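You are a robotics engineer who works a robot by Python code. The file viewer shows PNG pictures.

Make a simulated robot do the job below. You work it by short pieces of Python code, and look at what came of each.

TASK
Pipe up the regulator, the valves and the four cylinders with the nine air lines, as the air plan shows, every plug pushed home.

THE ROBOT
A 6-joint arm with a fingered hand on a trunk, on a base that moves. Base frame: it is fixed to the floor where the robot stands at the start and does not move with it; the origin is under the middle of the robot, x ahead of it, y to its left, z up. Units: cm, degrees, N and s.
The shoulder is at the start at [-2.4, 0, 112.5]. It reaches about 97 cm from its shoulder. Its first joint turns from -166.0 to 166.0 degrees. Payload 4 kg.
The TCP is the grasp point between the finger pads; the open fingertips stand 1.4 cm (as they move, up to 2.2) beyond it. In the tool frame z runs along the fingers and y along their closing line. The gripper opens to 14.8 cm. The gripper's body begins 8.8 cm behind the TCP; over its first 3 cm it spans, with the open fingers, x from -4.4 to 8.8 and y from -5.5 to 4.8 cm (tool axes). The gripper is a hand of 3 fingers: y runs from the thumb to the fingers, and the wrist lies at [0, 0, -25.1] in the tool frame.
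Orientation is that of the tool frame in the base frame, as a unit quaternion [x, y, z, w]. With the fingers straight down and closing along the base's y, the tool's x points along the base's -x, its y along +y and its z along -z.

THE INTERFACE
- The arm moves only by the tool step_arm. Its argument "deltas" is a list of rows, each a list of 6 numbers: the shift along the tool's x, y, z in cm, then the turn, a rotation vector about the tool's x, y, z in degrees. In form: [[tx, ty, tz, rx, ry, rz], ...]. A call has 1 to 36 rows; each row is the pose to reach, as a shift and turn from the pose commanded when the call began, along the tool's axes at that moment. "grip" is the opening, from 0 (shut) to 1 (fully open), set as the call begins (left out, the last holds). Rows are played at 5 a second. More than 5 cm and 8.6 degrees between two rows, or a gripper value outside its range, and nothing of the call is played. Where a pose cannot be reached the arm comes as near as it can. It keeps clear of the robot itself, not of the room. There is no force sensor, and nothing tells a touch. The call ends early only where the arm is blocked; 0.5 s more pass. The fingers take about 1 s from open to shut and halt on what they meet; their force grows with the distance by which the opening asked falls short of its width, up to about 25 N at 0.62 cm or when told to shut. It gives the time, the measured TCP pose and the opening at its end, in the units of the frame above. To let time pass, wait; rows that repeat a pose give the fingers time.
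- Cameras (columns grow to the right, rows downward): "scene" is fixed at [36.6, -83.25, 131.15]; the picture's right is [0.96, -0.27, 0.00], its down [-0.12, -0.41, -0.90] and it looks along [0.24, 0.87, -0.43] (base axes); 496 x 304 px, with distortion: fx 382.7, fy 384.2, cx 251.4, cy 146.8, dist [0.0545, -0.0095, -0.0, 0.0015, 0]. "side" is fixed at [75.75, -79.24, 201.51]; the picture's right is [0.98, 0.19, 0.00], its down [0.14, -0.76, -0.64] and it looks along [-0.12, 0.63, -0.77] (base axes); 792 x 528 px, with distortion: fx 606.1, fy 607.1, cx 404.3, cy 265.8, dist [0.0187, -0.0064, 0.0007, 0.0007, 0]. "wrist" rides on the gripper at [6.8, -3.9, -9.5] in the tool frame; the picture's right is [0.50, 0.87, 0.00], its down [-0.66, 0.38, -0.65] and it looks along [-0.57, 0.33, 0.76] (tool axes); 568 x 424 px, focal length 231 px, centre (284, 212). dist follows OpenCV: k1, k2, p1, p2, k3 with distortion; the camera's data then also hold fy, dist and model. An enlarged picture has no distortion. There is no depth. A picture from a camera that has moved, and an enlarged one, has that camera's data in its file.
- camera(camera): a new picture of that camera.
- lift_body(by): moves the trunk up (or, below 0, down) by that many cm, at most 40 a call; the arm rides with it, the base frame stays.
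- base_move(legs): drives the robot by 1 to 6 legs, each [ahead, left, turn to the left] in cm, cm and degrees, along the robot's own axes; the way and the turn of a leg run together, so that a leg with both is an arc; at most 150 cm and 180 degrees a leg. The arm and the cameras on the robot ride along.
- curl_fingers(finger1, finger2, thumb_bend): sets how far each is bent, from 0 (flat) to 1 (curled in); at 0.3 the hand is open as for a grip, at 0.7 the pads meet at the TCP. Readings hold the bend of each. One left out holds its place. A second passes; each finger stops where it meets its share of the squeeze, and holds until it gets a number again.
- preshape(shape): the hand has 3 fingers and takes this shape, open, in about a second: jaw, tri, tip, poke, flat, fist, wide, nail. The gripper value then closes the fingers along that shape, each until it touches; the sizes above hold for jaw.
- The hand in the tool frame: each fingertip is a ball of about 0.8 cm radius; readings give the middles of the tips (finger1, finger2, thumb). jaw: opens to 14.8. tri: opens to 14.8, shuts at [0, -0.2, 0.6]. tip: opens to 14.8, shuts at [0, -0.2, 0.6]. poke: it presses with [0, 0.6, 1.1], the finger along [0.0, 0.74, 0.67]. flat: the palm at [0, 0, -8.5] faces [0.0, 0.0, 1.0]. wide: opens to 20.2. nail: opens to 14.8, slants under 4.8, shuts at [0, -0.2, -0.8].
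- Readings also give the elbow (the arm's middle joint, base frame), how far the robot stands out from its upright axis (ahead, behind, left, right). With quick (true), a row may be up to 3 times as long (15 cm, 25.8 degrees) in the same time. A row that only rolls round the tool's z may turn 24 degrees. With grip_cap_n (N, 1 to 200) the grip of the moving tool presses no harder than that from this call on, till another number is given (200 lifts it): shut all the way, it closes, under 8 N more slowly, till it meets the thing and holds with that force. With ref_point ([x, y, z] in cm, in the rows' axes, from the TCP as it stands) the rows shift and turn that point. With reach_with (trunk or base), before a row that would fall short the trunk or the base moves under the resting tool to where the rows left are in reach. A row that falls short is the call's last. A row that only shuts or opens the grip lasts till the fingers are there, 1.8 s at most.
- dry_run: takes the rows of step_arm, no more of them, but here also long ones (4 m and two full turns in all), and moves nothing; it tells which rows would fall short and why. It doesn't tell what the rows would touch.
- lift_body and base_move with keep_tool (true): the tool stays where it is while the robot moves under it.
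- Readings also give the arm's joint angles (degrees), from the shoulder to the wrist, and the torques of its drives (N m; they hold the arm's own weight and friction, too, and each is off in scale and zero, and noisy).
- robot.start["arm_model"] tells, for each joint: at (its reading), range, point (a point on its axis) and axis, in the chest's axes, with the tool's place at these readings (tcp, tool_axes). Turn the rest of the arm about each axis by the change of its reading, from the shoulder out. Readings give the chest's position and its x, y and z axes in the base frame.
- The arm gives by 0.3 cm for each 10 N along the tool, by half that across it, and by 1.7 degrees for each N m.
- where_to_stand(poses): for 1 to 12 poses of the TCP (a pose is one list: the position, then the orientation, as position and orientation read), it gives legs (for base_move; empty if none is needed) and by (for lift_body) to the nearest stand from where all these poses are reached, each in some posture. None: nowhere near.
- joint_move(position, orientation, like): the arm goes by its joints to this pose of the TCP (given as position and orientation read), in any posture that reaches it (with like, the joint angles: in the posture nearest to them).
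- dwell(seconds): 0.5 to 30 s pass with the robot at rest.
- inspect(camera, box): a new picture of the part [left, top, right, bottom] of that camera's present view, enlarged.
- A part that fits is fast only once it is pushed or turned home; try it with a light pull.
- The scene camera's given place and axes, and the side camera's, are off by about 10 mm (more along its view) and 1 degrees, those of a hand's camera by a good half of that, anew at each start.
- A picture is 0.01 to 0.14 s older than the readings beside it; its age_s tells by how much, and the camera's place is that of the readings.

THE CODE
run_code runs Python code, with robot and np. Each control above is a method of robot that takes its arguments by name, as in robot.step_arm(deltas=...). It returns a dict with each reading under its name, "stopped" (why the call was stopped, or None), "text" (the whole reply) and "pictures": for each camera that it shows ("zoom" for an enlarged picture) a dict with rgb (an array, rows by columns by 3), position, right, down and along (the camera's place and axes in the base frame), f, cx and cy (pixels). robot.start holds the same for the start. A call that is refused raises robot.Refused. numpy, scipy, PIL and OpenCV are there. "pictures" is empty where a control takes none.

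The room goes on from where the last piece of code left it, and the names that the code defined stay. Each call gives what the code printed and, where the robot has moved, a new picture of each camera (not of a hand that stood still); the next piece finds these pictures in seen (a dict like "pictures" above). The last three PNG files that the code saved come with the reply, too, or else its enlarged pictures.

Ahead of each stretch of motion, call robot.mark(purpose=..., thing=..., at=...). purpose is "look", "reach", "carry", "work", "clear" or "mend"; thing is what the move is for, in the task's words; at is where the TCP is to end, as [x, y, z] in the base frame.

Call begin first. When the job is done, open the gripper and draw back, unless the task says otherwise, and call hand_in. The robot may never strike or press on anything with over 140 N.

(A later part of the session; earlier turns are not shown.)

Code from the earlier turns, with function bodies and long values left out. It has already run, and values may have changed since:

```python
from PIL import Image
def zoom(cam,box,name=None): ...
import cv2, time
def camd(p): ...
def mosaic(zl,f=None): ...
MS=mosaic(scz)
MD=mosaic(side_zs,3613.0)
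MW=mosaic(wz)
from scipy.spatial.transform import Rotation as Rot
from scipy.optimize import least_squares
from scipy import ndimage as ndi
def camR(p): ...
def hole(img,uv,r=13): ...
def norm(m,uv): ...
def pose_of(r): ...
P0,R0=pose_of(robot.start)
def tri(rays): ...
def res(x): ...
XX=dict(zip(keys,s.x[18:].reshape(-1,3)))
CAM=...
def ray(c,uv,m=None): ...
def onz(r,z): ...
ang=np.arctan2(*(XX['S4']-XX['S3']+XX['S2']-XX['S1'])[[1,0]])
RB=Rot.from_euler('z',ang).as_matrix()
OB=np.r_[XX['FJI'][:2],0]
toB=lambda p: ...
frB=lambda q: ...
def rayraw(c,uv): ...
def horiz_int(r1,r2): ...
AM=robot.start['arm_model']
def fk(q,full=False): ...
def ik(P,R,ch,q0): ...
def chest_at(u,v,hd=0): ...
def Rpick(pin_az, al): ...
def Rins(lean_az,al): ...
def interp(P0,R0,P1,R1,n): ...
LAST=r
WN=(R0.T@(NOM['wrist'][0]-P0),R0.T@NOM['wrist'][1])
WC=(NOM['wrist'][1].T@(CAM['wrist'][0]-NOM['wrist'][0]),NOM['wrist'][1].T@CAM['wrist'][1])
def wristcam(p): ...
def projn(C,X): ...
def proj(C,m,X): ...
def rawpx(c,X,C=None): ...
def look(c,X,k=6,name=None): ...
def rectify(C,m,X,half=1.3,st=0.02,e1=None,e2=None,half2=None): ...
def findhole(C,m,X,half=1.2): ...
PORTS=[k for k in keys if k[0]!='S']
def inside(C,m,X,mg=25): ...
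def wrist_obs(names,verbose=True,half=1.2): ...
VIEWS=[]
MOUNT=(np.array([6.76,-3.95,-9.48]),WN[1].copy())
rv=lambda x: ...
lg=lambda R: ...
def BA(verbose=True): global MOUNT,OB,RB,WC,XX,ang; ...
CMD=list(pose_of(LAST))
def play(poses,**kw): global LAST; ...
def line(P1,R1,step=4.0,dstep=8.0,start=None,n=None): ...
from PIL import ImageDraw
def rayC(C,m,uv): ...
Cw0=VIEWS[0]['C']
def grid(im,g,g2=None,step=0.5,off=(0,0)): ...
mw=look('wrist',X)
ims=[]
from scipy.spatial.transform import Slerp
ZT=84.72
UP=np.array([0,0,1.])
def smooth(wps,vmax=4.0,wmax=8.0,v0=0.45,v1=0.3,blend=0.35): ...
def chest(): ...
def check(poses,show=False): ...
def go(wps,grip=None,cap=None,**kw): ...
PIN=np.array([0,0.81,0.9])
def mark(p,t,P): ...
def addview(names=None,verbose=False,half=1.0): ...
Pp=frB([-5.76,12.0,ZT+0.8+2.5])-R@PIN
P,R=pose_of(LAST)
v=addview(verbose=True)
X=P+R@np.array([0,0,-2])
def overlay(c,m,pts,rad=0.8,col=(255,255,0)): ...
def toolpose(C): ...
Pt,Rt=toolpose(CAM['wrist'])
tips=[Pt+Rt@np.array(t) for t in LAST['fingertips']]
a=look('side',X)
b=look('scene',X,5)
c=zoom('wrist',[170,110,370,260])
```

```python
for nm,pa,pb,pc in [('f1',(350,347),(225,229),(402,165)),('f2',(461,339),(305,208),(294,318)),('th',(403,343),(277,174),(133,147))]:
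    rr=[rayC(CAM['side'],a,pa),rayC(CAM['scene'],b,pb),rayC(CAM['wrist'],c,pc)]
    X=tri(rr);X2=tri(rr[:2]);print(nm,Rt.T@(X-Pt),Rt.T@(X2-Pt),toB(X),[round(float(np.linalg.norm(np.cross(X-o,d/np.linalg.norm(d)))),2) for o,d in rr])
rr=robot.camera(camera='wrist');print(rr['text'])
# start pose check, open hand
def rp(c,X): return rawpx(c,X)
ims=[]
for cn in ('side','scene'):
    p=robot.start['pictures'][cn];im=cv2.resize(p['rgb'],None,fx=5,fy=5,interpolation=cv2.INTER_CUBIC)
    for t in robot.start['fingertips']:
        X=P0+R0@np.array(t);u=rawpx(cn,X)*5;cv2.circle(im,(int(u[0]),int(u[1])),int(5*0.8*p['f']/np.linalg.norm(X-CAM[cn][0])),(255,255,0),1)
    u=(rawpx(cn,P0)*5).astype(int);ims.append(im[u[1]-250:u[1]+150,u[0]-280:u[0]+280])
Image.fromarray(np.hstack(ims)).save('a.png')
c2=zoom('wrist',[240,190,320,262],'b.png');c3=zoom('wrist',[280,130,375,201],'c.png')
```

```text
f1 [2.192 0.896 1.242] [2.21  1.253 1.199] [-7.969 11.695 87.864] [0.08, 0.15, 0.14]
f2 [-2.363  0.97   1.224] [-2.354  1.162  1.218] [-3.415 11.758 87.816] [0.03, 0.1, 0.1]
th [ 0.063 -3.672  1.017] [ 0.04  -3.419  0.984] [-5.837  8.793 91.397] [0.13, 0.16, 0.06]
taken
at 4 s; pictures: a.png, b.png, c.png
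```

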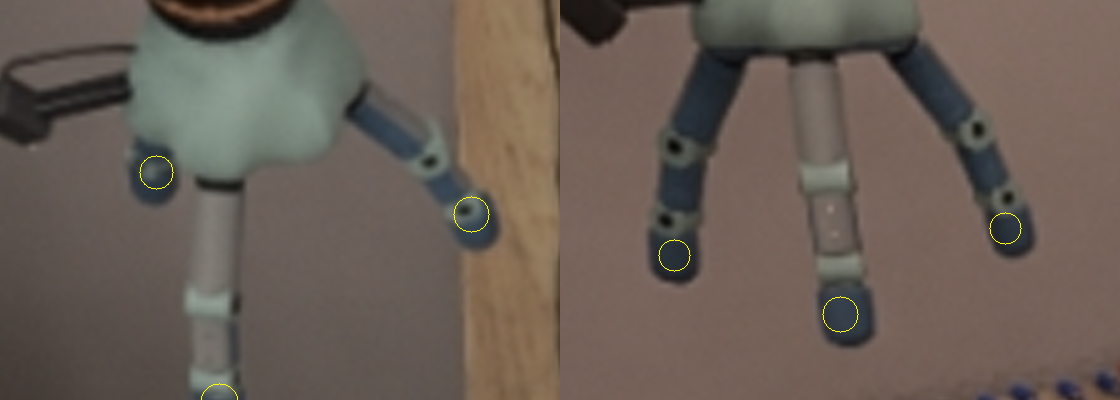

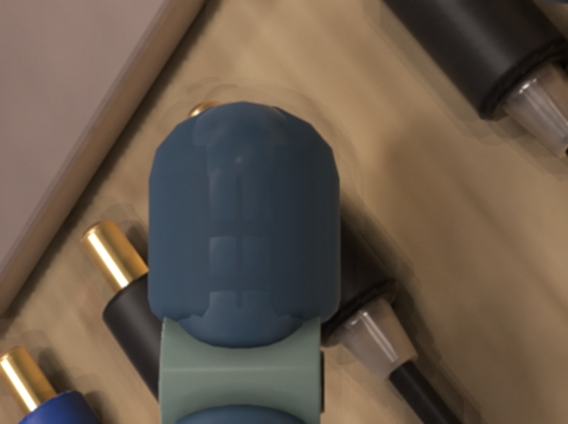

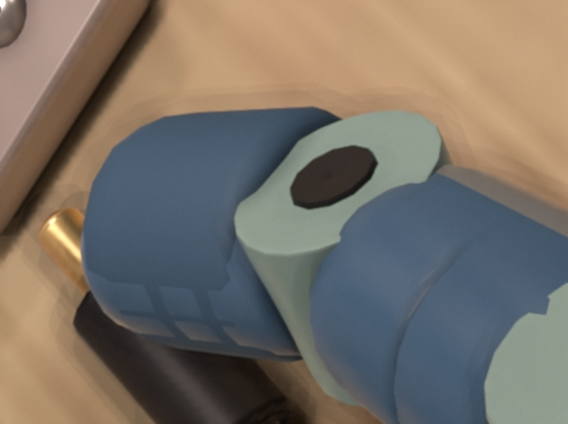

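```python
m1=zoom('wrist',[60,20,200,125]);m2=zoom('wrist',[120,100,215,171]);m3=zoom('wrist',[225,95,320,166])
def draw(c,m,pts,C=None,sc=1):
    I=Image.fromarray(m['rgb']);
    if sc!=1: I=I.resize((I.width*sc,I.height*sc),Image.BICUBIC)
    d=ImageDraw.Draw(I)
    for k,X in pts.items():
        u=proj(C or CAM[c],m,X)*sc-.5;d.line([u[0]-4,u[1],u[0]+4,u[1]],fill=(0,255,0));d.line([u[0],u[1]-4,u[0],u[1]+4],fill=(0,255,0));d.text((u[0]+5,u[1]+3),str(k),fill=(0,255,0))
    return np.array(I)
S1=frB([-7.134,7.257,85.557])
Image.fromarray(draw('wrist',m1,{k:XX[k] for k in PORTS},sc=2)).save('a.png')
Image.fromarray(draw('wrist',m2,{k:XX[k] for k in PORTS},sc=2)).save('b.png')
Image.fromarray(draw('wrist',m3,{'S1':S1,'tip':frB([-5.761,9.62,85.31])},sc=2)).save('c.png')
```

```text
at 4 s; pictures: a.png, b.png, c.png
```

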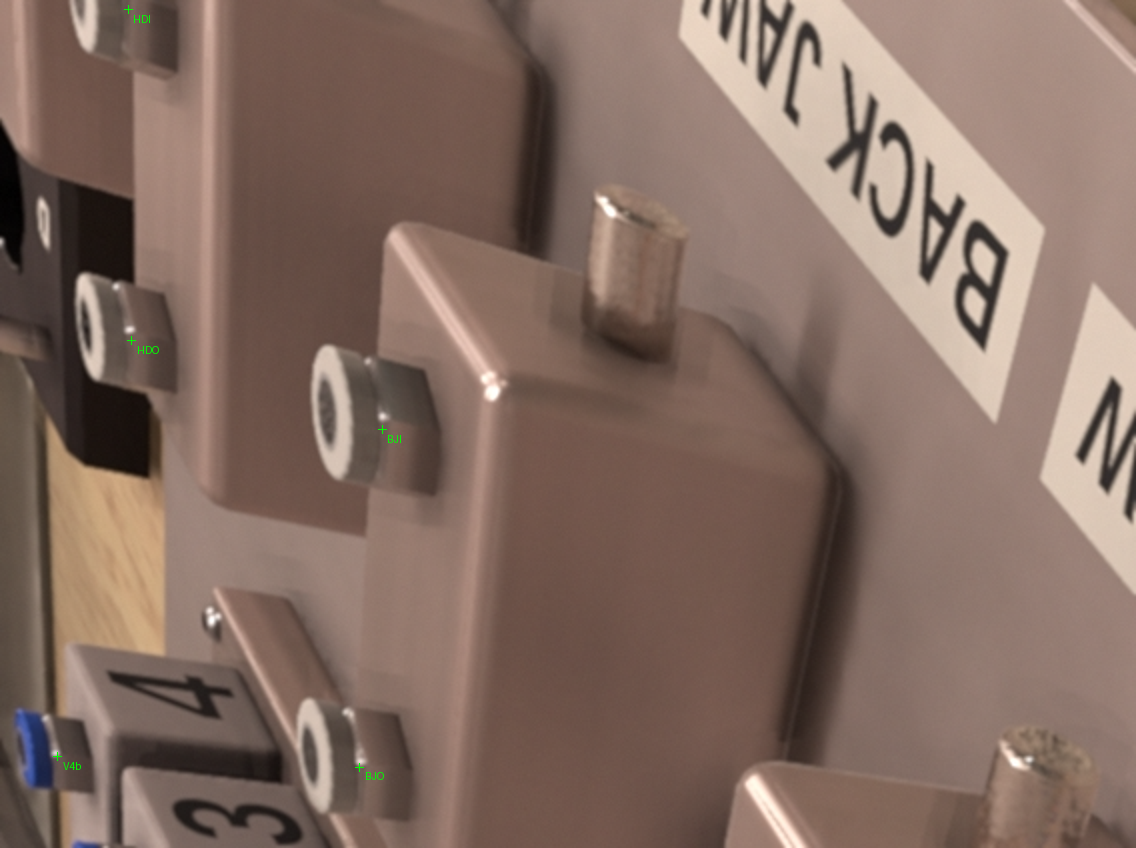

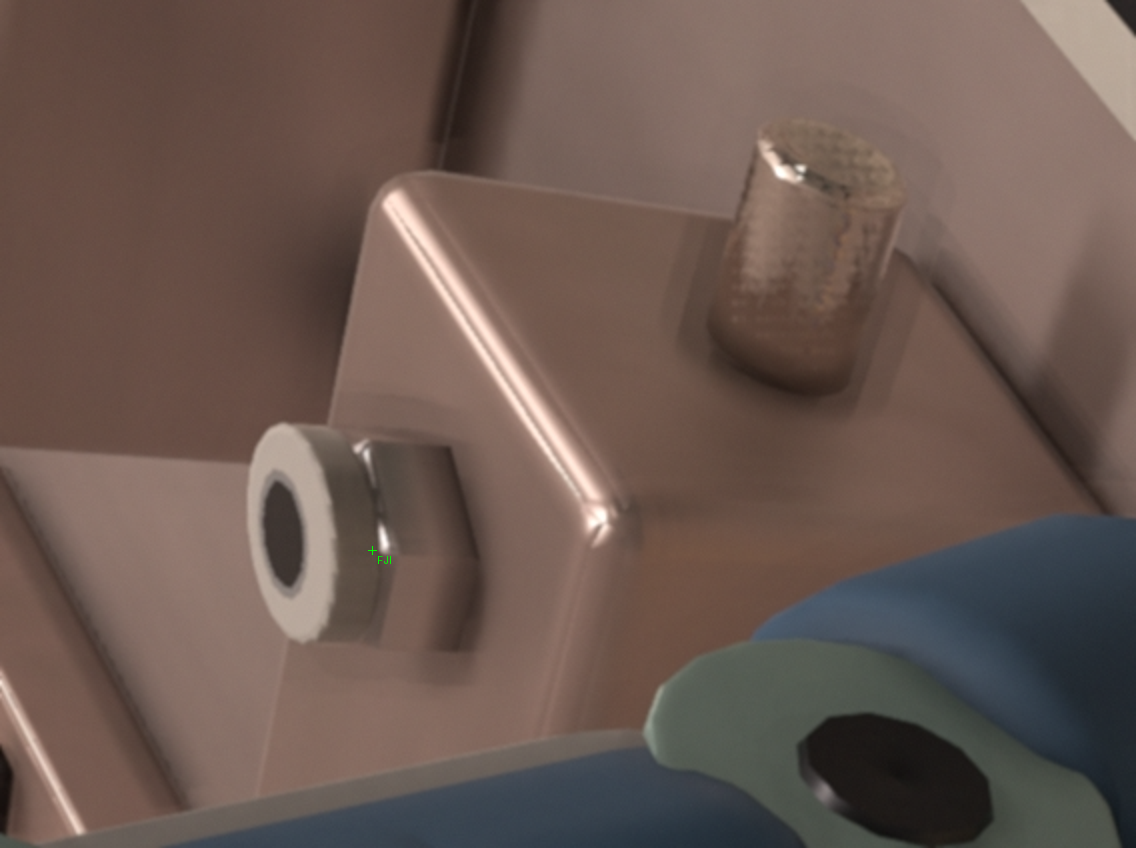

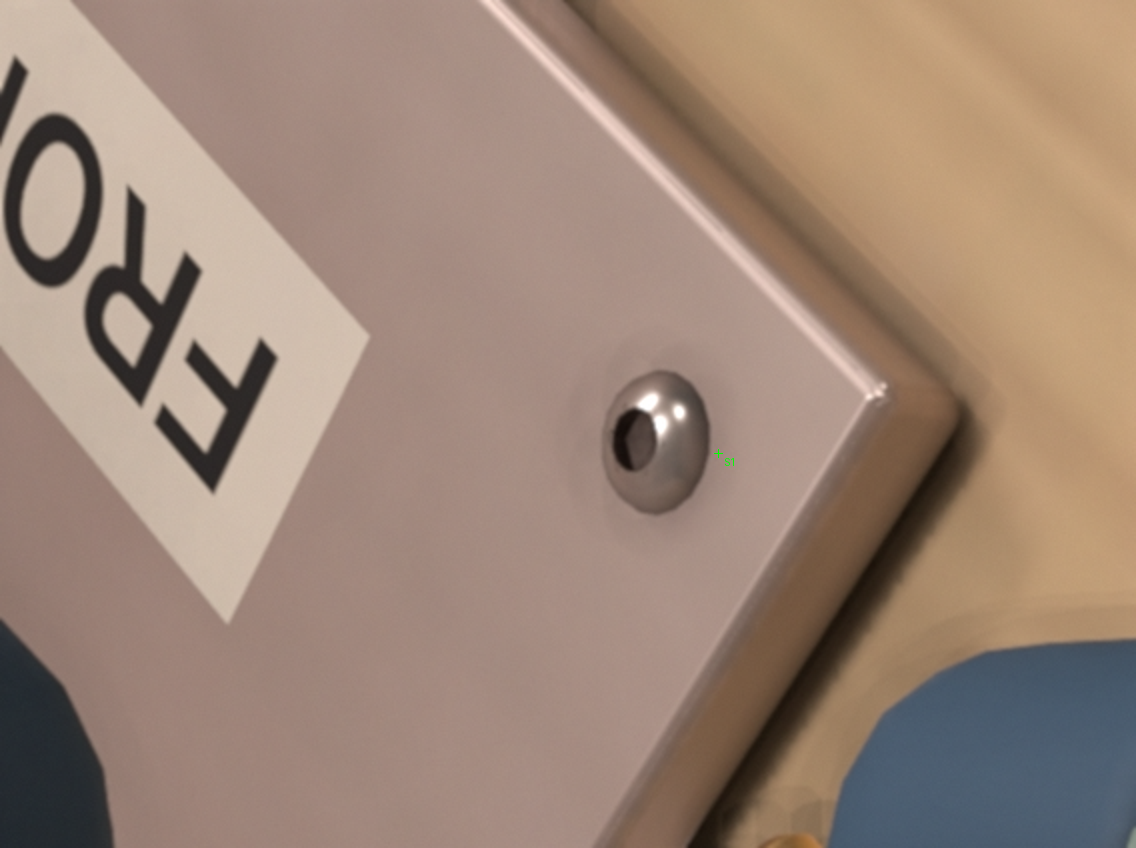

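```python
# extra landmarks from the fixed cameras / first wrist view
def tri3(a=None,b=None,c=None):
    rr=[]
    if a: rr.append(rayC(CAM['side'],MD,np.array(a)+.5))
    if b: rr.append(rayC(CAM['scene'],MS,np.array(b)+.5))
    if c: rr.append(rayC(VIEWS[0]['C'],MW,np.array(c)+.5))
    return tri(rr)
XX['L1']=tri3(a=(150,961),c=(997,170));XX['L2']=tri3(a=(204,955),c=(987,238));XX['L3']=tri3(a=(163,1161),c=(615,94));XX['L4']=tri3(a=(218,1156),c=(617,169));XX['L5']=tri3(a=(164,1187),c=(568,83));XX['L6']=tri3(a=(221,1182),c=(571,159))
for k in ['L1','L2','L3','L4','L5','L6']: print(k,toB(XX[k]))
XX['S1']=tri3((124,917),(401,433),(1087,157));print(toB(XX['S1']))
v=VIEWS[-1]
n2=lambda m,uv:norm(m,(np.array(uv)+.5)/2)
v['obs']={'HDO':n2(m1,(85,328)),'BJI':n2(m1,(326,414)),'BJO':n2(m1,(311,757)),'FJI':n2(m2,(283,535)),'S1':n2(m3,(634,440)),'L1':n2(m3,(371,337)),'L2':n2(m3,(228,624)),'L3':n2(m1,(1093,283)),'L4':n2(m1,(1040,478)),'L5':n2(m1,(1045,231)),'L6':n2(m1,(997,423))}
def pnp(obs,C0,sp=0.15,sr=0.15,spx=0.7):
    ks=list(obs);X=np.array([XX[k] for k in ks]).reshape(-1,3);n=np.array([obs[k] for k in ks]).reshape(-1,2)
    def f(x):
        C=(C0[0]+x[:3],C0[1]@rv(x[3:]));return np.r_[((projn(C,X)-n)*1380/spx).ravel(),x[:3]/sp,x[3:]/sr]
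    s=least_squares(f,np.zeros(6));s=least_squares(f,s.x,loss='soft_l1',f_scale=2)
    return (C0[0]+s.x[:3],C0[1]@rv(s.x[3:])),dict(zip(ks,s.fun[:-6].reshape(-1,2)*spx)),s.x
C,e,x=pnp(v['obs'],CAM['wrist'],1,1);print(e,x)
def BA(verbose=True):
    global WC,RB,OB,ang,MOUNT,ZT
    nv=len(VIEWS);c0=XX['BJO'].copy()
    init=[v.get('C') or (v['cam'][0]+v['cam'][1]@WC[0],v['cam'][1]@WC[1]) for v in VIEWS]
    # each view: linearised information on its pose in the map frame
    info=[]
    for v,C0 in zip(VIEWS,init):
        if v['obs']:
            C0=pnp(v['obs'],C0,1,1)[0];X=np.array([XX[k] for k in v['obs']]);n=np.array(list(v['obs'].values()))
            w=np.array([0.7 if k in PORTS else 2.5 for k in v['obs']])[:,None]
            info.append((C0,X,n,w))
        else: info.append((C0,None,None,None))
    def f(x,det=False):
        T=rv([0,0,x[3]]);wc=(x[4:7],rv(x[7:10]));mt=(np.array([6.8,-3.9,-9.5])+x[10:13],WN[1]@rv(x[13:16]));o=[];D=[];Vs=[]
        for v,(C0,X,n,w),y in zip(VIEWS,info,x[16:].reshape(-1,6)):
            Cm=(C0[0]+y[:3],C0[1]@rv(y[3:]))
            if X is not None: o+=list(((projn(Cm,X)-n)*1380/w).ravel())
            Cv=(T@(Cm[0]-c0)+c0+x[:3],T@Cm[1]);Vs.append(Cv)
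            a=Cv[0]-(v['cam'][0]+v['cam'][1]@wc[0]);b=lg(Cv[1]@(v['cam'][1]@wc[1]).T)
            P,R=pose_of(v['r']);Rc=Cv[1]@mt[1].T;a2=Cv[0]-Rc@mt[0]-P;b2=lg(Rc@R.T)
            o+=list(a/0.1)+list(b/0.1)+list(a2/0.1)+list(b2/0.12);D.append(np.r_[a,b,a2,b2])
        o+=list(x[4:7]/.5)+list(x[7:10]/.4)+list(x[10:13]/.5)+list(x[13:16]/.4)+list((mt[0]-np.array([6.8,-3.93,-9.5])-WN[1]@wc[0])/0.05)
        return (np.array(D),Vs,wc,mt,T) if det else np.array(o)
    s=least_squares(f,np.r_[np.zeros(4),WC[0],lg(WC[1]),np.zeros(6+6*nv)],loss='soft_l1',f_scale=2)
    D,Vs,WC,MOUNT,T=f(s.x,True);mv=lambda p:T@(p-c0)+c0+s.x[:3]
    for k in XX: XX[k]=mv(XX[k])
    for c in ('side','scene'): CAM[c]=(mv(CAM[c][0]),T@CAM[c][1])
    for v,Cv in zip(VIEWS,Vs): v['C']=Cv
    CAM['wrist']=Vs[-1];ang+=np.radians(s.x[3]);RB=Rot.from_euler('z',ang).as_matrix();OB=np.r_[XX['FJI'][:2],0];ZT+=s.x[2]
    if verbose: print('shift',s.x[:4],'wc',s.x[4:10],'mount',MOUNT[0],s.x[13:16],'ZT',ZT);print(D[-6:])
BA()
Pt,Rt=toolpose(CAM['wrist']);print(toB(Pt),toB(pose_of(LAST)[0]),toB(CMD[0]))
for nm,pa,pb,pc in [('f1',(350,347),(225,229),(402,165)),('f2',(461,339),(305,208),(294,318)),('th',(403,343),(277,174),(133,147))]:
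    rr=[rayC(CAM['side'],a,pa),rayC(CAM['scene'],b,pb),rayC(CAM['wrist'],c,pc)]
    X=tri(rr);X2=tri(rr[:2]);print(nm,Rt.T@(X-Pt),Rt.T@(X2-Pt),toB(X),[round(float(np.linalg.norm(np.cross(X-o,d/np.linalg.norm(d)))),2) for o,d in rr])
tips=[Pt+Rt@np.array(t) for t in LAST['fingertips']]
Image.fromarray(overlay('side',a,tips)).save('a.png');Image.fromarray(overlay('scene',b,tips)).save('b.png');Image.fromarray(overlay('wrist',c,tips)).save('c.png')
```

```text
L1 [-6.165  4.97  85.438]
L2 [-3.991  5.02  85.434]
L3 [-6.155 -4.986 85.489]
L4 [-4.001 -4.995 85.529]
L5 [-6.177 -6.174 85.442]
L6 [-3.977 -6.198 85.466]
[-7.106  7.263 85.556]
{'HDO': array([ 0.885, -0.762]), 'BJI': array([ 0.586, -0.704]), 'BJO': array([ 0.08, -0.33]), 'FJI': array([0.109, 0.042]), 'S1': array([ 3.155, -2.799]), 'L1': array([-1.609,  0.352]), 'L2': array([2.33 , 1.468]), 'L3': array([-2.759,  1.84 ]), 'L4': array([-4.153, -1.325]), 'L5': array([0.71 , 0.243]), 'L6': array([-2.065,  1.421])} [-0.114  0.139 -0.507 -0.129 -0.08   0.074]
shift [ 0.061  0.393  0.381 -0.042] wc [ 0.563  0.721 -0.11  -0.054  0.015  0.199] mount [  6.663  -3.229 -10.021] [-0.039 -0.054  0.164] ZT 85.10101412397002
[[-0.028  0.024  0.088 -0.022 -0.    -0.002  0.047 -0.052 -0.047  0.051  0.024  0.017]
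 [-0.055  0.055 -0.028  0.002  0.027  0.013  0.014 -0.057  0.062 -0.067 -0.057  0.04 ]
 [ 0.002  0.101  0.048  0.029 -0.022  0.004  0.019 -0.066 -0.137  0.074 -0.02  -0.039]]
[-5.951 11.658 89.313] [-5.949 11.726 89.45 ] [-5.951 11.763 89.224]
f1 [2.034 1.151 0.651] [2.036 1.173 0.648] [-7.985 11.949 88.025] [0.04, 0.04, 0.01]
f2 [-2.523  1.235  0.663] [-2.527  1.084  0.669] [-3.429 11.998 87.951] [0.01, 0.08, 0.07]
th [-0.104 -3.363  0.443] [-0.134 -3.498  0.431] [-5.845  9.069 91.505] [0.14, 0.14, 0.12]
at 4 s; pictures: a.png, b.png, c.png
```

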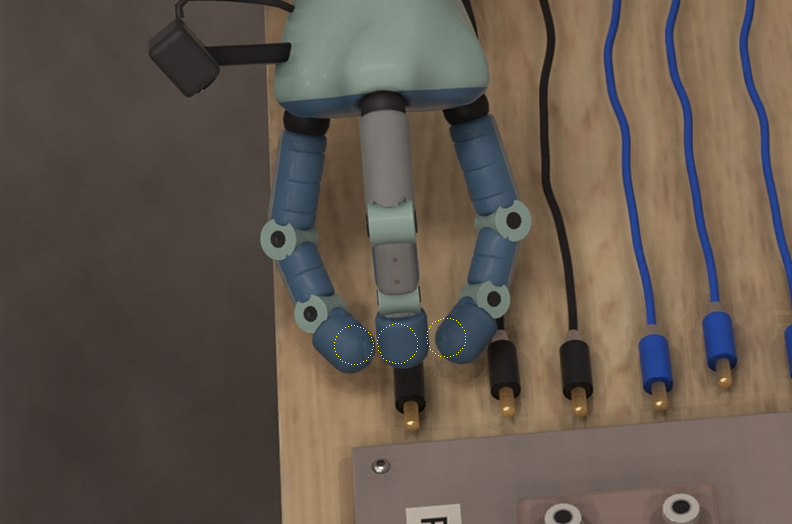

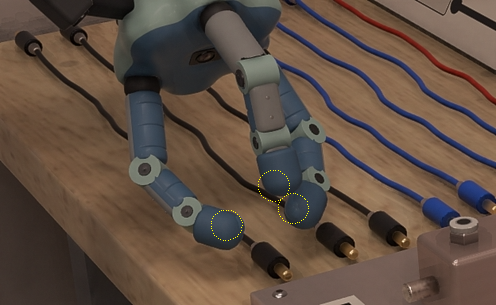

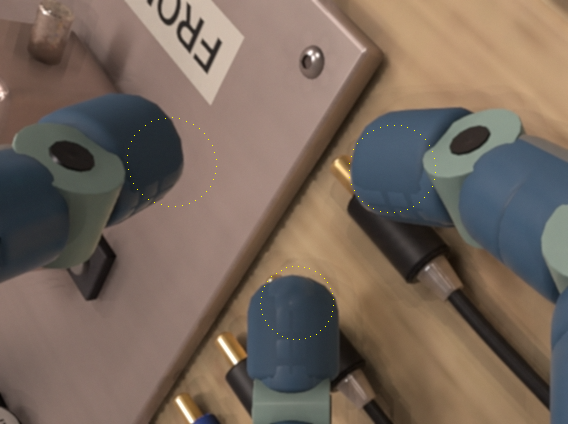

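```python
def T_(X): return Rt.T@(X-Pt)+[0.17,0,0]
def polar(p,az):
    e=np.array([np.cos(np.radians(az)),np.sin(np.radians(az))]);return 'r %.2f side %.2f z %.2f'%(p[:2]@e,p[:2]@[-e[1],e[0]],p[2])
pw=seen['wrist']
X=tri([rayC(CAM['side'],a,(310,314)),rayC(CAM['scene'],b,(186,211)),rayC(CAM['wrist'],c,(470,139))]);print('f1 distal',T_(X),polar(T_(X),30))
X=tri([rayC(CAM['side'],a,(278,239)),rayC(CAM['scene'],b,(145,169)),rayC(CAM['wrist'],pw,(388,188))]);print('f1 mid',T_(X),polar(T_(X),30))
X=tri([rayC(CAM['side'],a,(514,220)),rayC(CAM['scene'],b,(315,130))]);print('f2 mid',T_(X),polar(T_(X),150))
X=tri([rayC(CAM['side'],a,(305,120)),rayC(CAM['scene'],b,(143,84))]);print('f1 base',T_(X),polar(T_(X),30))
X=tri([rayC(CAM['side'],a,(383,101)),rayC(CAM['scene'],b,(218,14))]);print('th base',T_(X),polar(T_(X),-90))
# thumb and finger 1 profiles, rectified in their own planes
Pt2=Pt-Rt@np.array([0.17,0,0]);ims=[]
big=zoom('wrist',[20,90,480,424]);
for az,cam,m in ((-90,'wrist',big),(30,'wrist',big),(-90,'scene',b),(30,'side',a)):
    e=Rt@np.array([np.cos(np.radians(az)),np.sin(np.radians(az)),0])
    im,g=rectify(CAM[cam],m,Pt2+3.5*e-2*Rt[:,2],3.5,0.015,e,Rt[:,2],4.5);ims.append(grid(im,g,np.arange(-4.5,4.5,.015),1,(3.5,-2)))
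Image.fromarray(np.vstack([np.hstack(ims[:2]),np.hstack(ims[2:])])).save('a.png')
```

```text
f1 distal [ 3.761  1.183 -0.867] r 3.85 side -0.86 z -0.87
f1 mid [ 4.826  1.726 -4.027] r 5.04 side -0.92 z -4.03
f2 mid [-4.971  1.845 -4.047] r 5.23 side 0.89 z -4.05
f1 base [ 3.28   1.482 -8.835] r 3.58 side -0.36 z -8.83
th base [-0.096 -3.966 -9.152] r 3.97 side -0.10 z -9.15
at 4 s; pictures: a.png
```

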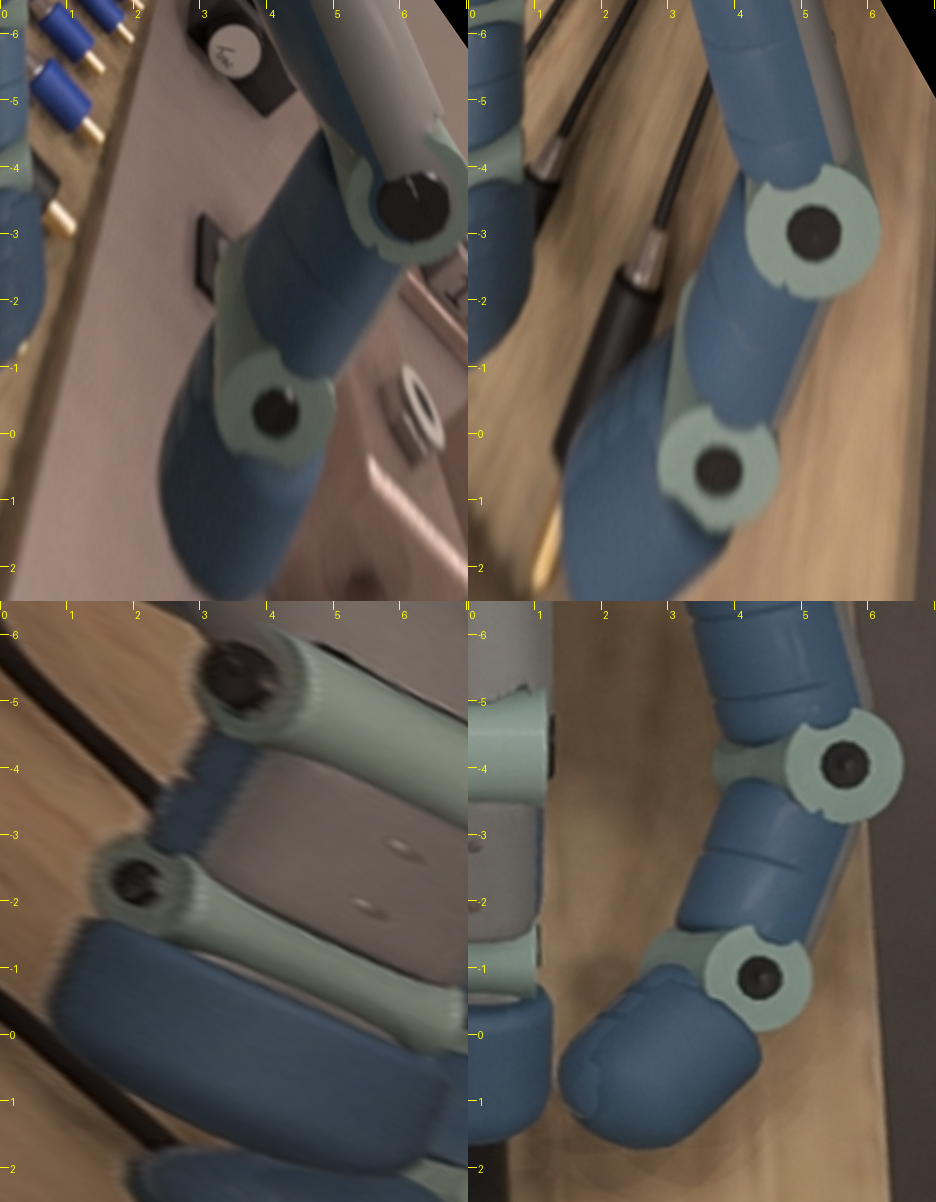

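```python
import inspect as _i
MX_PRIOR=[6.83]
def BA(verbose=True):
    global WC,RB,OB,ang,MOUNT,ZT
    VV=VIEWS[-25:];nv=len(VV);c0=XX['BJO'].copy()
    init=[v.get('C') or (v['cam'][0]+v['cam'][1]@WC[0],v['cam'][1]@WC[1]) for v in VV]
    info=[]
    for v,C0 in zip(VV,init):
        if v['obs']:
            C0=pnp(v['obs'],C0,1,1)[0];X=np.array([XX[k] for k in v['obs']]);n=np.array(list(v['obs'].values()))
            w=np.array([0.7 if k in PORTS else 2.5 for k in v['obs']])[:,None]
            info.append((C0,X,n,w))
        else: info.append((C0,None,None,None))
    def f(x,det=False):
        T=rv([0,0,x[3]]);wc=(x[4:7],rv(x[7:10]));mt=(np.array([6.8,-3.9,-9.5])+x[10:13],WN[1]@rv(x[13:16]));o=[];D=[];Vs=[]
        for v,(C0,X,n,w),y in zip(VV,info,x[16:].reshape(-1,6)):
            Cm=(C0[0]+y[:3],C0[1]@rv(y[3:]))
            if X is not None: o+=list(((projn(Cm,X)-n)*1380/w).ravel())
            Cv=(T@(Cm[0]-c0)+c0+x[:3],T@Cm[1]);Vs.append(Cv)
            a=Cv[0]-(v['cam'][0]+v['cam'][1]@wc[0]);b=lg(Cv[1]@(v['cam'][1]@wc[1]).T)
            P,R=pose_of(v['r']);Rc=Cv[1]@mt[1].T;a2=Cv[0]-Rc@mt[0]-P;b2=lg(Rc@R.T)
            o+=list(a/0.1)+list(b/0.1)+list(a2/0.1)+list(b2/0.12);D.append(np.r_[a,b,a2,b2])
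        o+=list(x[4:7]/.6)+list(x[7:10]/.4)+list(x[10:13]/.6)+list(x[13:16]/.4)+list((mt[0]-np.array([6.8,-3.93,-9.5])-WN[1]@wc[0])/0.05)+[(mt[0][0]-MX_PRIOR[0])/0.05]
        return (np.array(D),Vs,wc,mt,T) if det else np.array(o)
    s=least_squares(f,np.r_[np.zeros(4),WC[0],lg(WC[1]),np.zeros(6+6*nv)],loss='soft_l1',f_scale=2)
    D,Vs,WC,MOUNT,T=f(s.x,True);mv=lambda p:T@(p-c0)+c0+s.x[:3]
    for k in XX: XX[k]=mv(XX[k])
    for c in ('side','scene'): CAM[c]=(mv(CAM[c][0]),T@CAM[c][1])
    for v,Cv in zip(VV,Vs): v['C']=Cv
    CAM['wrist']=Vs[-1];ang+=np.radians(s.x[3]);RB=Rot.from_euler('z',ang).as_matrix();OB=np.r_[XX['FJI'][:2],0];ZT+=s.x[2]
    if verbose: print('shift',s.x[:4],'wc',s.x[4:10],'mount',MOUNT[0],s.x[13:16],'ZT',ZT);print(D[-4:])
BA()
Pt,Rt=toolpose(CAM['wrist']);print(toB(Pt),toB(CMD[0]))
PIN=np.array([0,0.82,0.58])
R=Rpick(-90,50);Pp=frB([-5.9,12.45,ZT+1.1])-R@PIN
r=go([(Pp,R)],vmax=1.2)
X=frB([-5.8,12.4,ZT+1]);CAM['wrist']=wristcam(r['pictures']['wrist']) if 'wrist' in r['pictures'] else CAM['wrist']
look('side',X,6,'a.png');look('scene',X,6,'b.png');_=zoom('wrist',[190,110,360,237],'c.png')
```

```text
shift [-0.166 -0.023  0.029 -0.023] wc [ 0.654  0.644 -0.225 -0.049  0.001  0.217] mount [  6.825  -3.217 -10.058] [-0.034 -0.068  0.182] ZT 85.13015838600037
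[[-0.029  0.008  0.085 -0.027 -0.001 -0.006  0.048 -0.07  -0.051  0.046  0.024  0.013]
 [-0.061  0.073 -0.034  0.006  0.025  0.014  0.009 -0.039  0.057 -0.062 -0.059  0.041]
 [ 0.007  0.1    0.059  0.03  -0.018  0.002  0.024 -0.066 -0.127  0.075 -0.016 -0.041]]
[-5.789 11.625 89.323] [-5.795 11.732 89.224]
rows 4 ik err 0.00 min [-47.  39.   0. 111. -37.  61. -13.] max [-46.  40.   0. 114. -36.  68. -13.] end [-46.  39.   0. 114. -36.  61. -13.]
t 5.4 stopped None TCP(B) [-5.691 12.228 87.3  ] err [0.209 0.034 0.098] [ 0.158 -0.029  0.009] gap 2.4
  tips [[1.77, 1.01, 0.55], [-1.78, 0.94, 0.66], [-0.01, -2.04, 0.61]] q [-46.1, 38.5, 0.0, 113.6, -36.5, 60.8, -13.5] tq [-1.18, -18.62, -0.27, -4.11, -0.1, 0.42, 0.0]
at 5 s; pictures: scene, wrist, side, a.png, b.png, c.png
```

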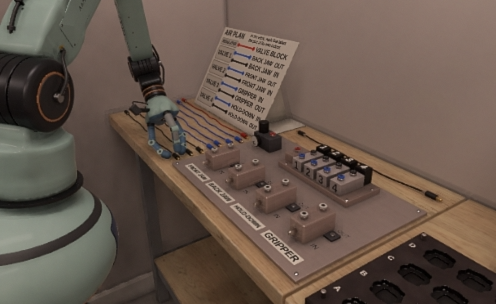

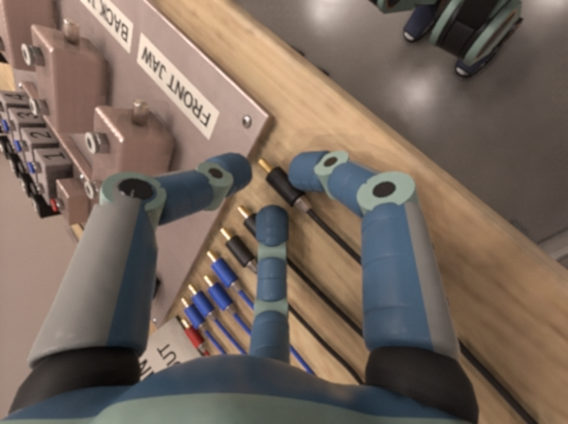

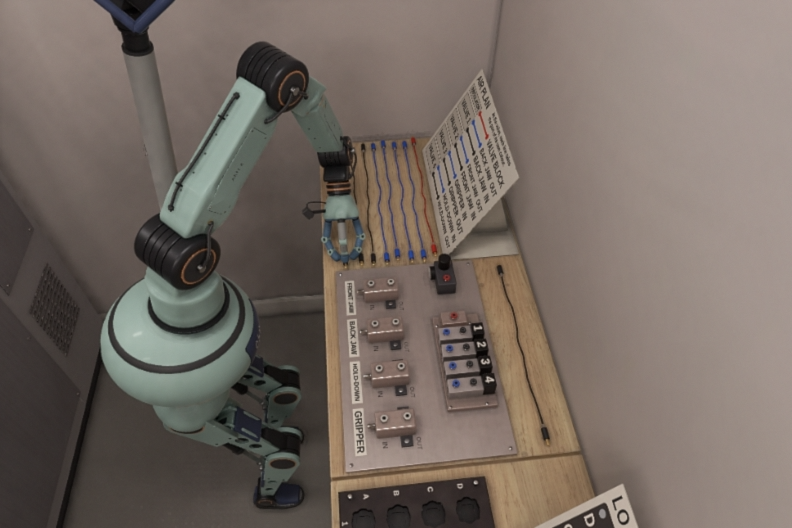

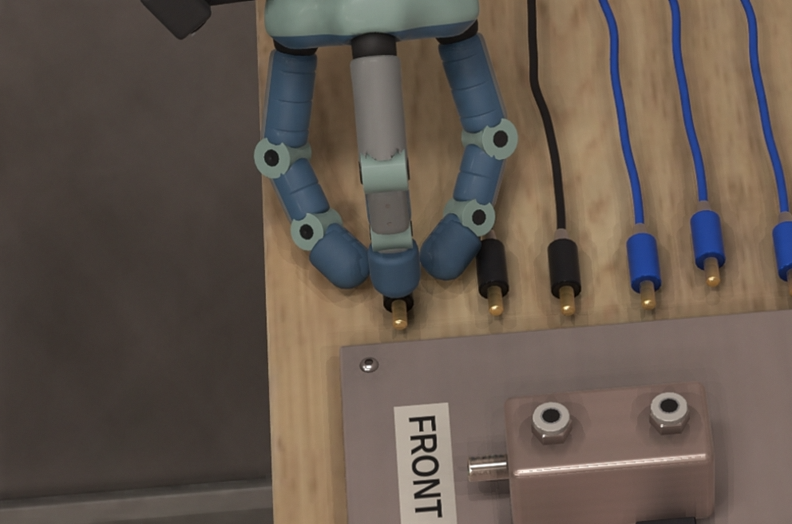

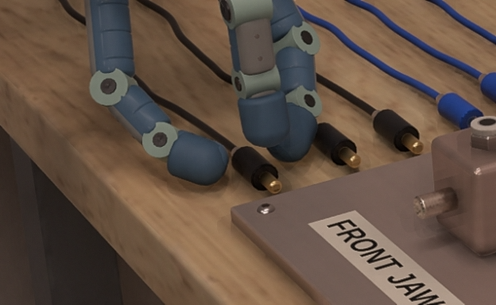

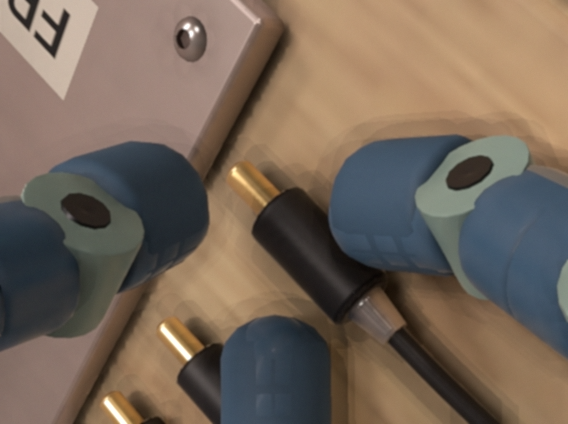

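```python
R=CMD[1];Pp=CMD[0]-0.3*UP+RB[:,0]*0.05
r=play([(Pp,R)]*4,grip=0,grip_cap_n=6)
print(r['text'])
def views3(X,k=6):
    a=look('side',X,k);b=look('scene',X,k);c=zoom('wrist',[190,110,360,237])
    ua=proj(CAM['side'],a,X).astype(int);
    x0=int(np.clip(ua[0]-150,0,792-300));y0=int(np.clip(ua[1]-130,0,528-240))
    A=cv2.resize(a['rgb'][y0:y0+240,x0:x0+300],None,fx=2,fy=2,interpolation=cv2.INTER_CUBIC)
    ub=proj(CAM['scene'],b,X).astype(int);x0=int(np.clip(ub[0]-150,0,496-300));y0=int(np.clip(ub[1]-130,0,304-240))
    B=cv2.resize(b['rgb'][y0:y0+240,x0:x0+300],None,fx=2,fy=2,interpolation=cv2.INTER_CUBIC)
    Image.fromarray(np.hstack([A,B])).save('a.png');Image.fromarray(c['rgb']).save('c.png')
    return a,b,c
_=views3(X)
```

```text
t 6.7 stopped None TCP(B) [-5.75  12.173 87.04 ] err [ 0.1   -0.021  0.138] [ 0.136  0.084 -0.014] gap 0.55
  tips [[1.28, 0.64, 0.6], [-1.29, 0.71, 0.62], [0.02, -0.6, 0.64]] q [-46.1, 38.9, 0.0, 113.5, -36.6, 60.5, -13.4] tq [-1.65, -18.32, -0.39, -4.37, -0.1, 0.38, 0.07]
time_s: 6.7
position: [43.35, 13.17, 87.04]
orientation: [-0.14, 0.929, -0.337, 0.05]
finger_gap: 0.55
shape: jaw
bend: [0.67, 0.66, 0.7]
fingertips: [[1.28, 0.64, 0.6], [-1.29, 0.71, 0.62], [0.02, -0.6, 0.64]]
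joint angles: [-46.1, 38.9, 0.0, 113.5, -36.6, 60.5, -13.4]
joint torques: [-1.65, -18.32, -0.39, -4.37, -0.1, 0.38, 0.07]
elbow: [33.78, 12.26, 137.05]
joints allow a turn about the tool's z of: [180.0, -160.0]
trunk travel left (down, up): [-27.5, 4.2]
robot x, y, heading: [20.7, -11.18, 17.4]
stands out: [34.3, 27.8, 39.1, 26.0]
chest position: [15.61, -13.05, 112.89]
chest axes: [[0.947, 0.2927, -0.1322], [-0.2953, 0.9554, 0.0], [0.1263, 0.039, 0.9912]]
at 7 s; pictures: scene, wrist, side, a.png, c.png
```

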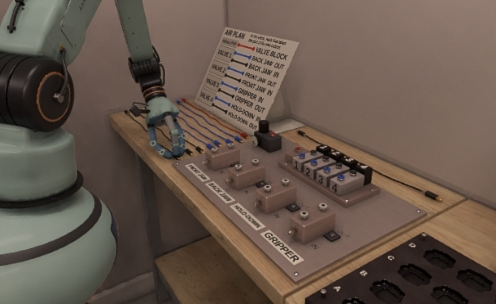

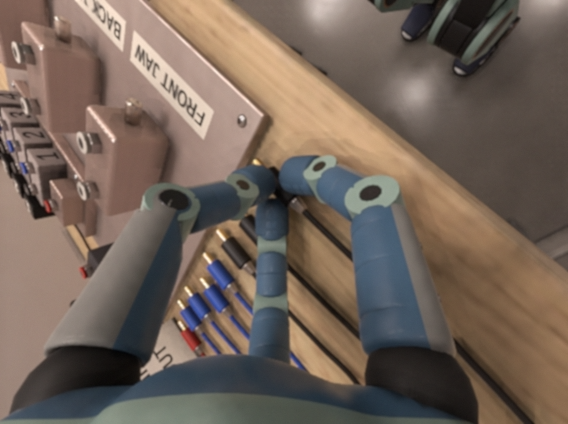

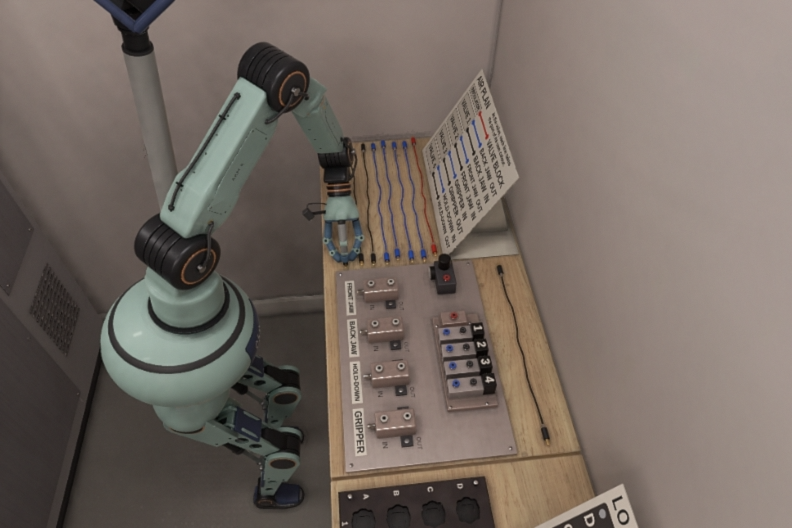

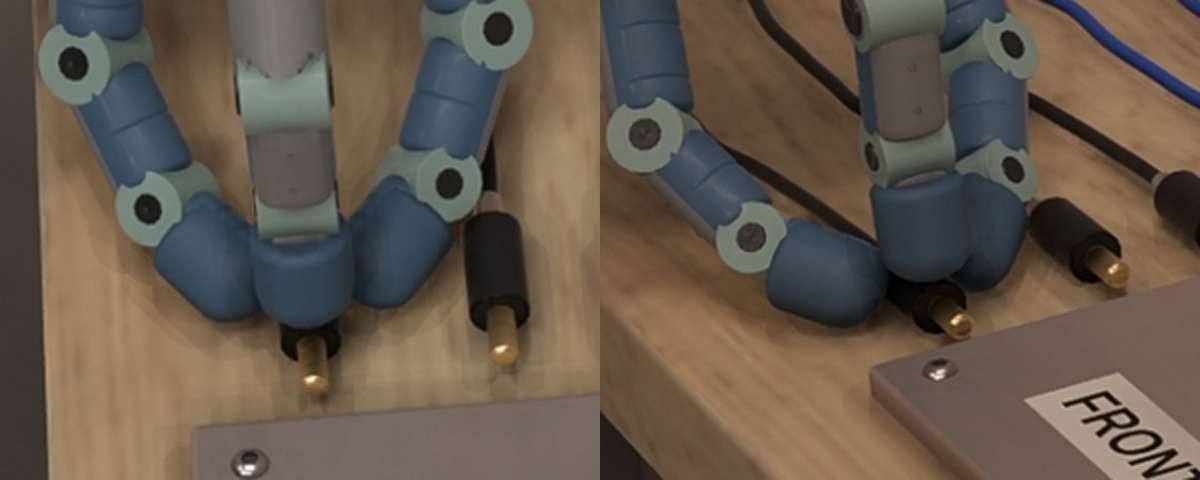

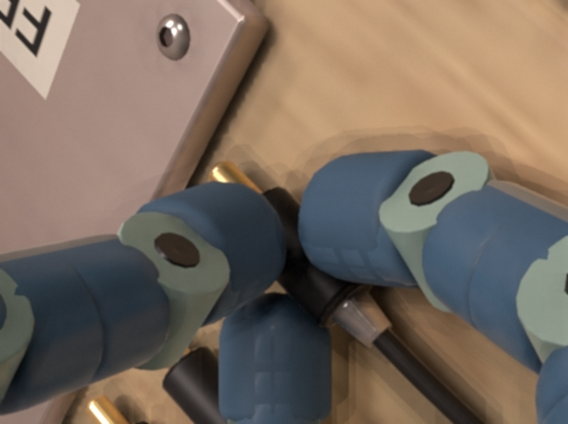

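```python
mark('carry','first black air line to HOLD-DOWN OUT',XX['HDO']+3*UP)
R=CMD[1];P_=CMD[0].copy()
r=play([(P_+UP*h,R) for h in (0.3,1.0,2.0,3.0,3.6)],grip_cap_n=12)
X=frB([-5.8,12.0,ZT+4.4]);a,b,c=views3(X)
```

```text
t 8.2 stopped None TCP(B) [-5.835 12.304 90.61 ] err [0.015 0.109 0.108] [ 0.136  0.084 -0.014] gap 0.55
  tips [[1.01, 0.45, 0.46], [-1.0, 0.4, 0.52], [-0.02, -0.34, 0.29]] q [-46.5, 34.1, 0.0, 114.3, -35.1, 63.8, -15.8] tq [-1.21, -17.68, -0.41, -4.56, -0.26, 0.68, 0.07]
at 8 s; pictures: scene, wrist, side, a.png, c.png
```

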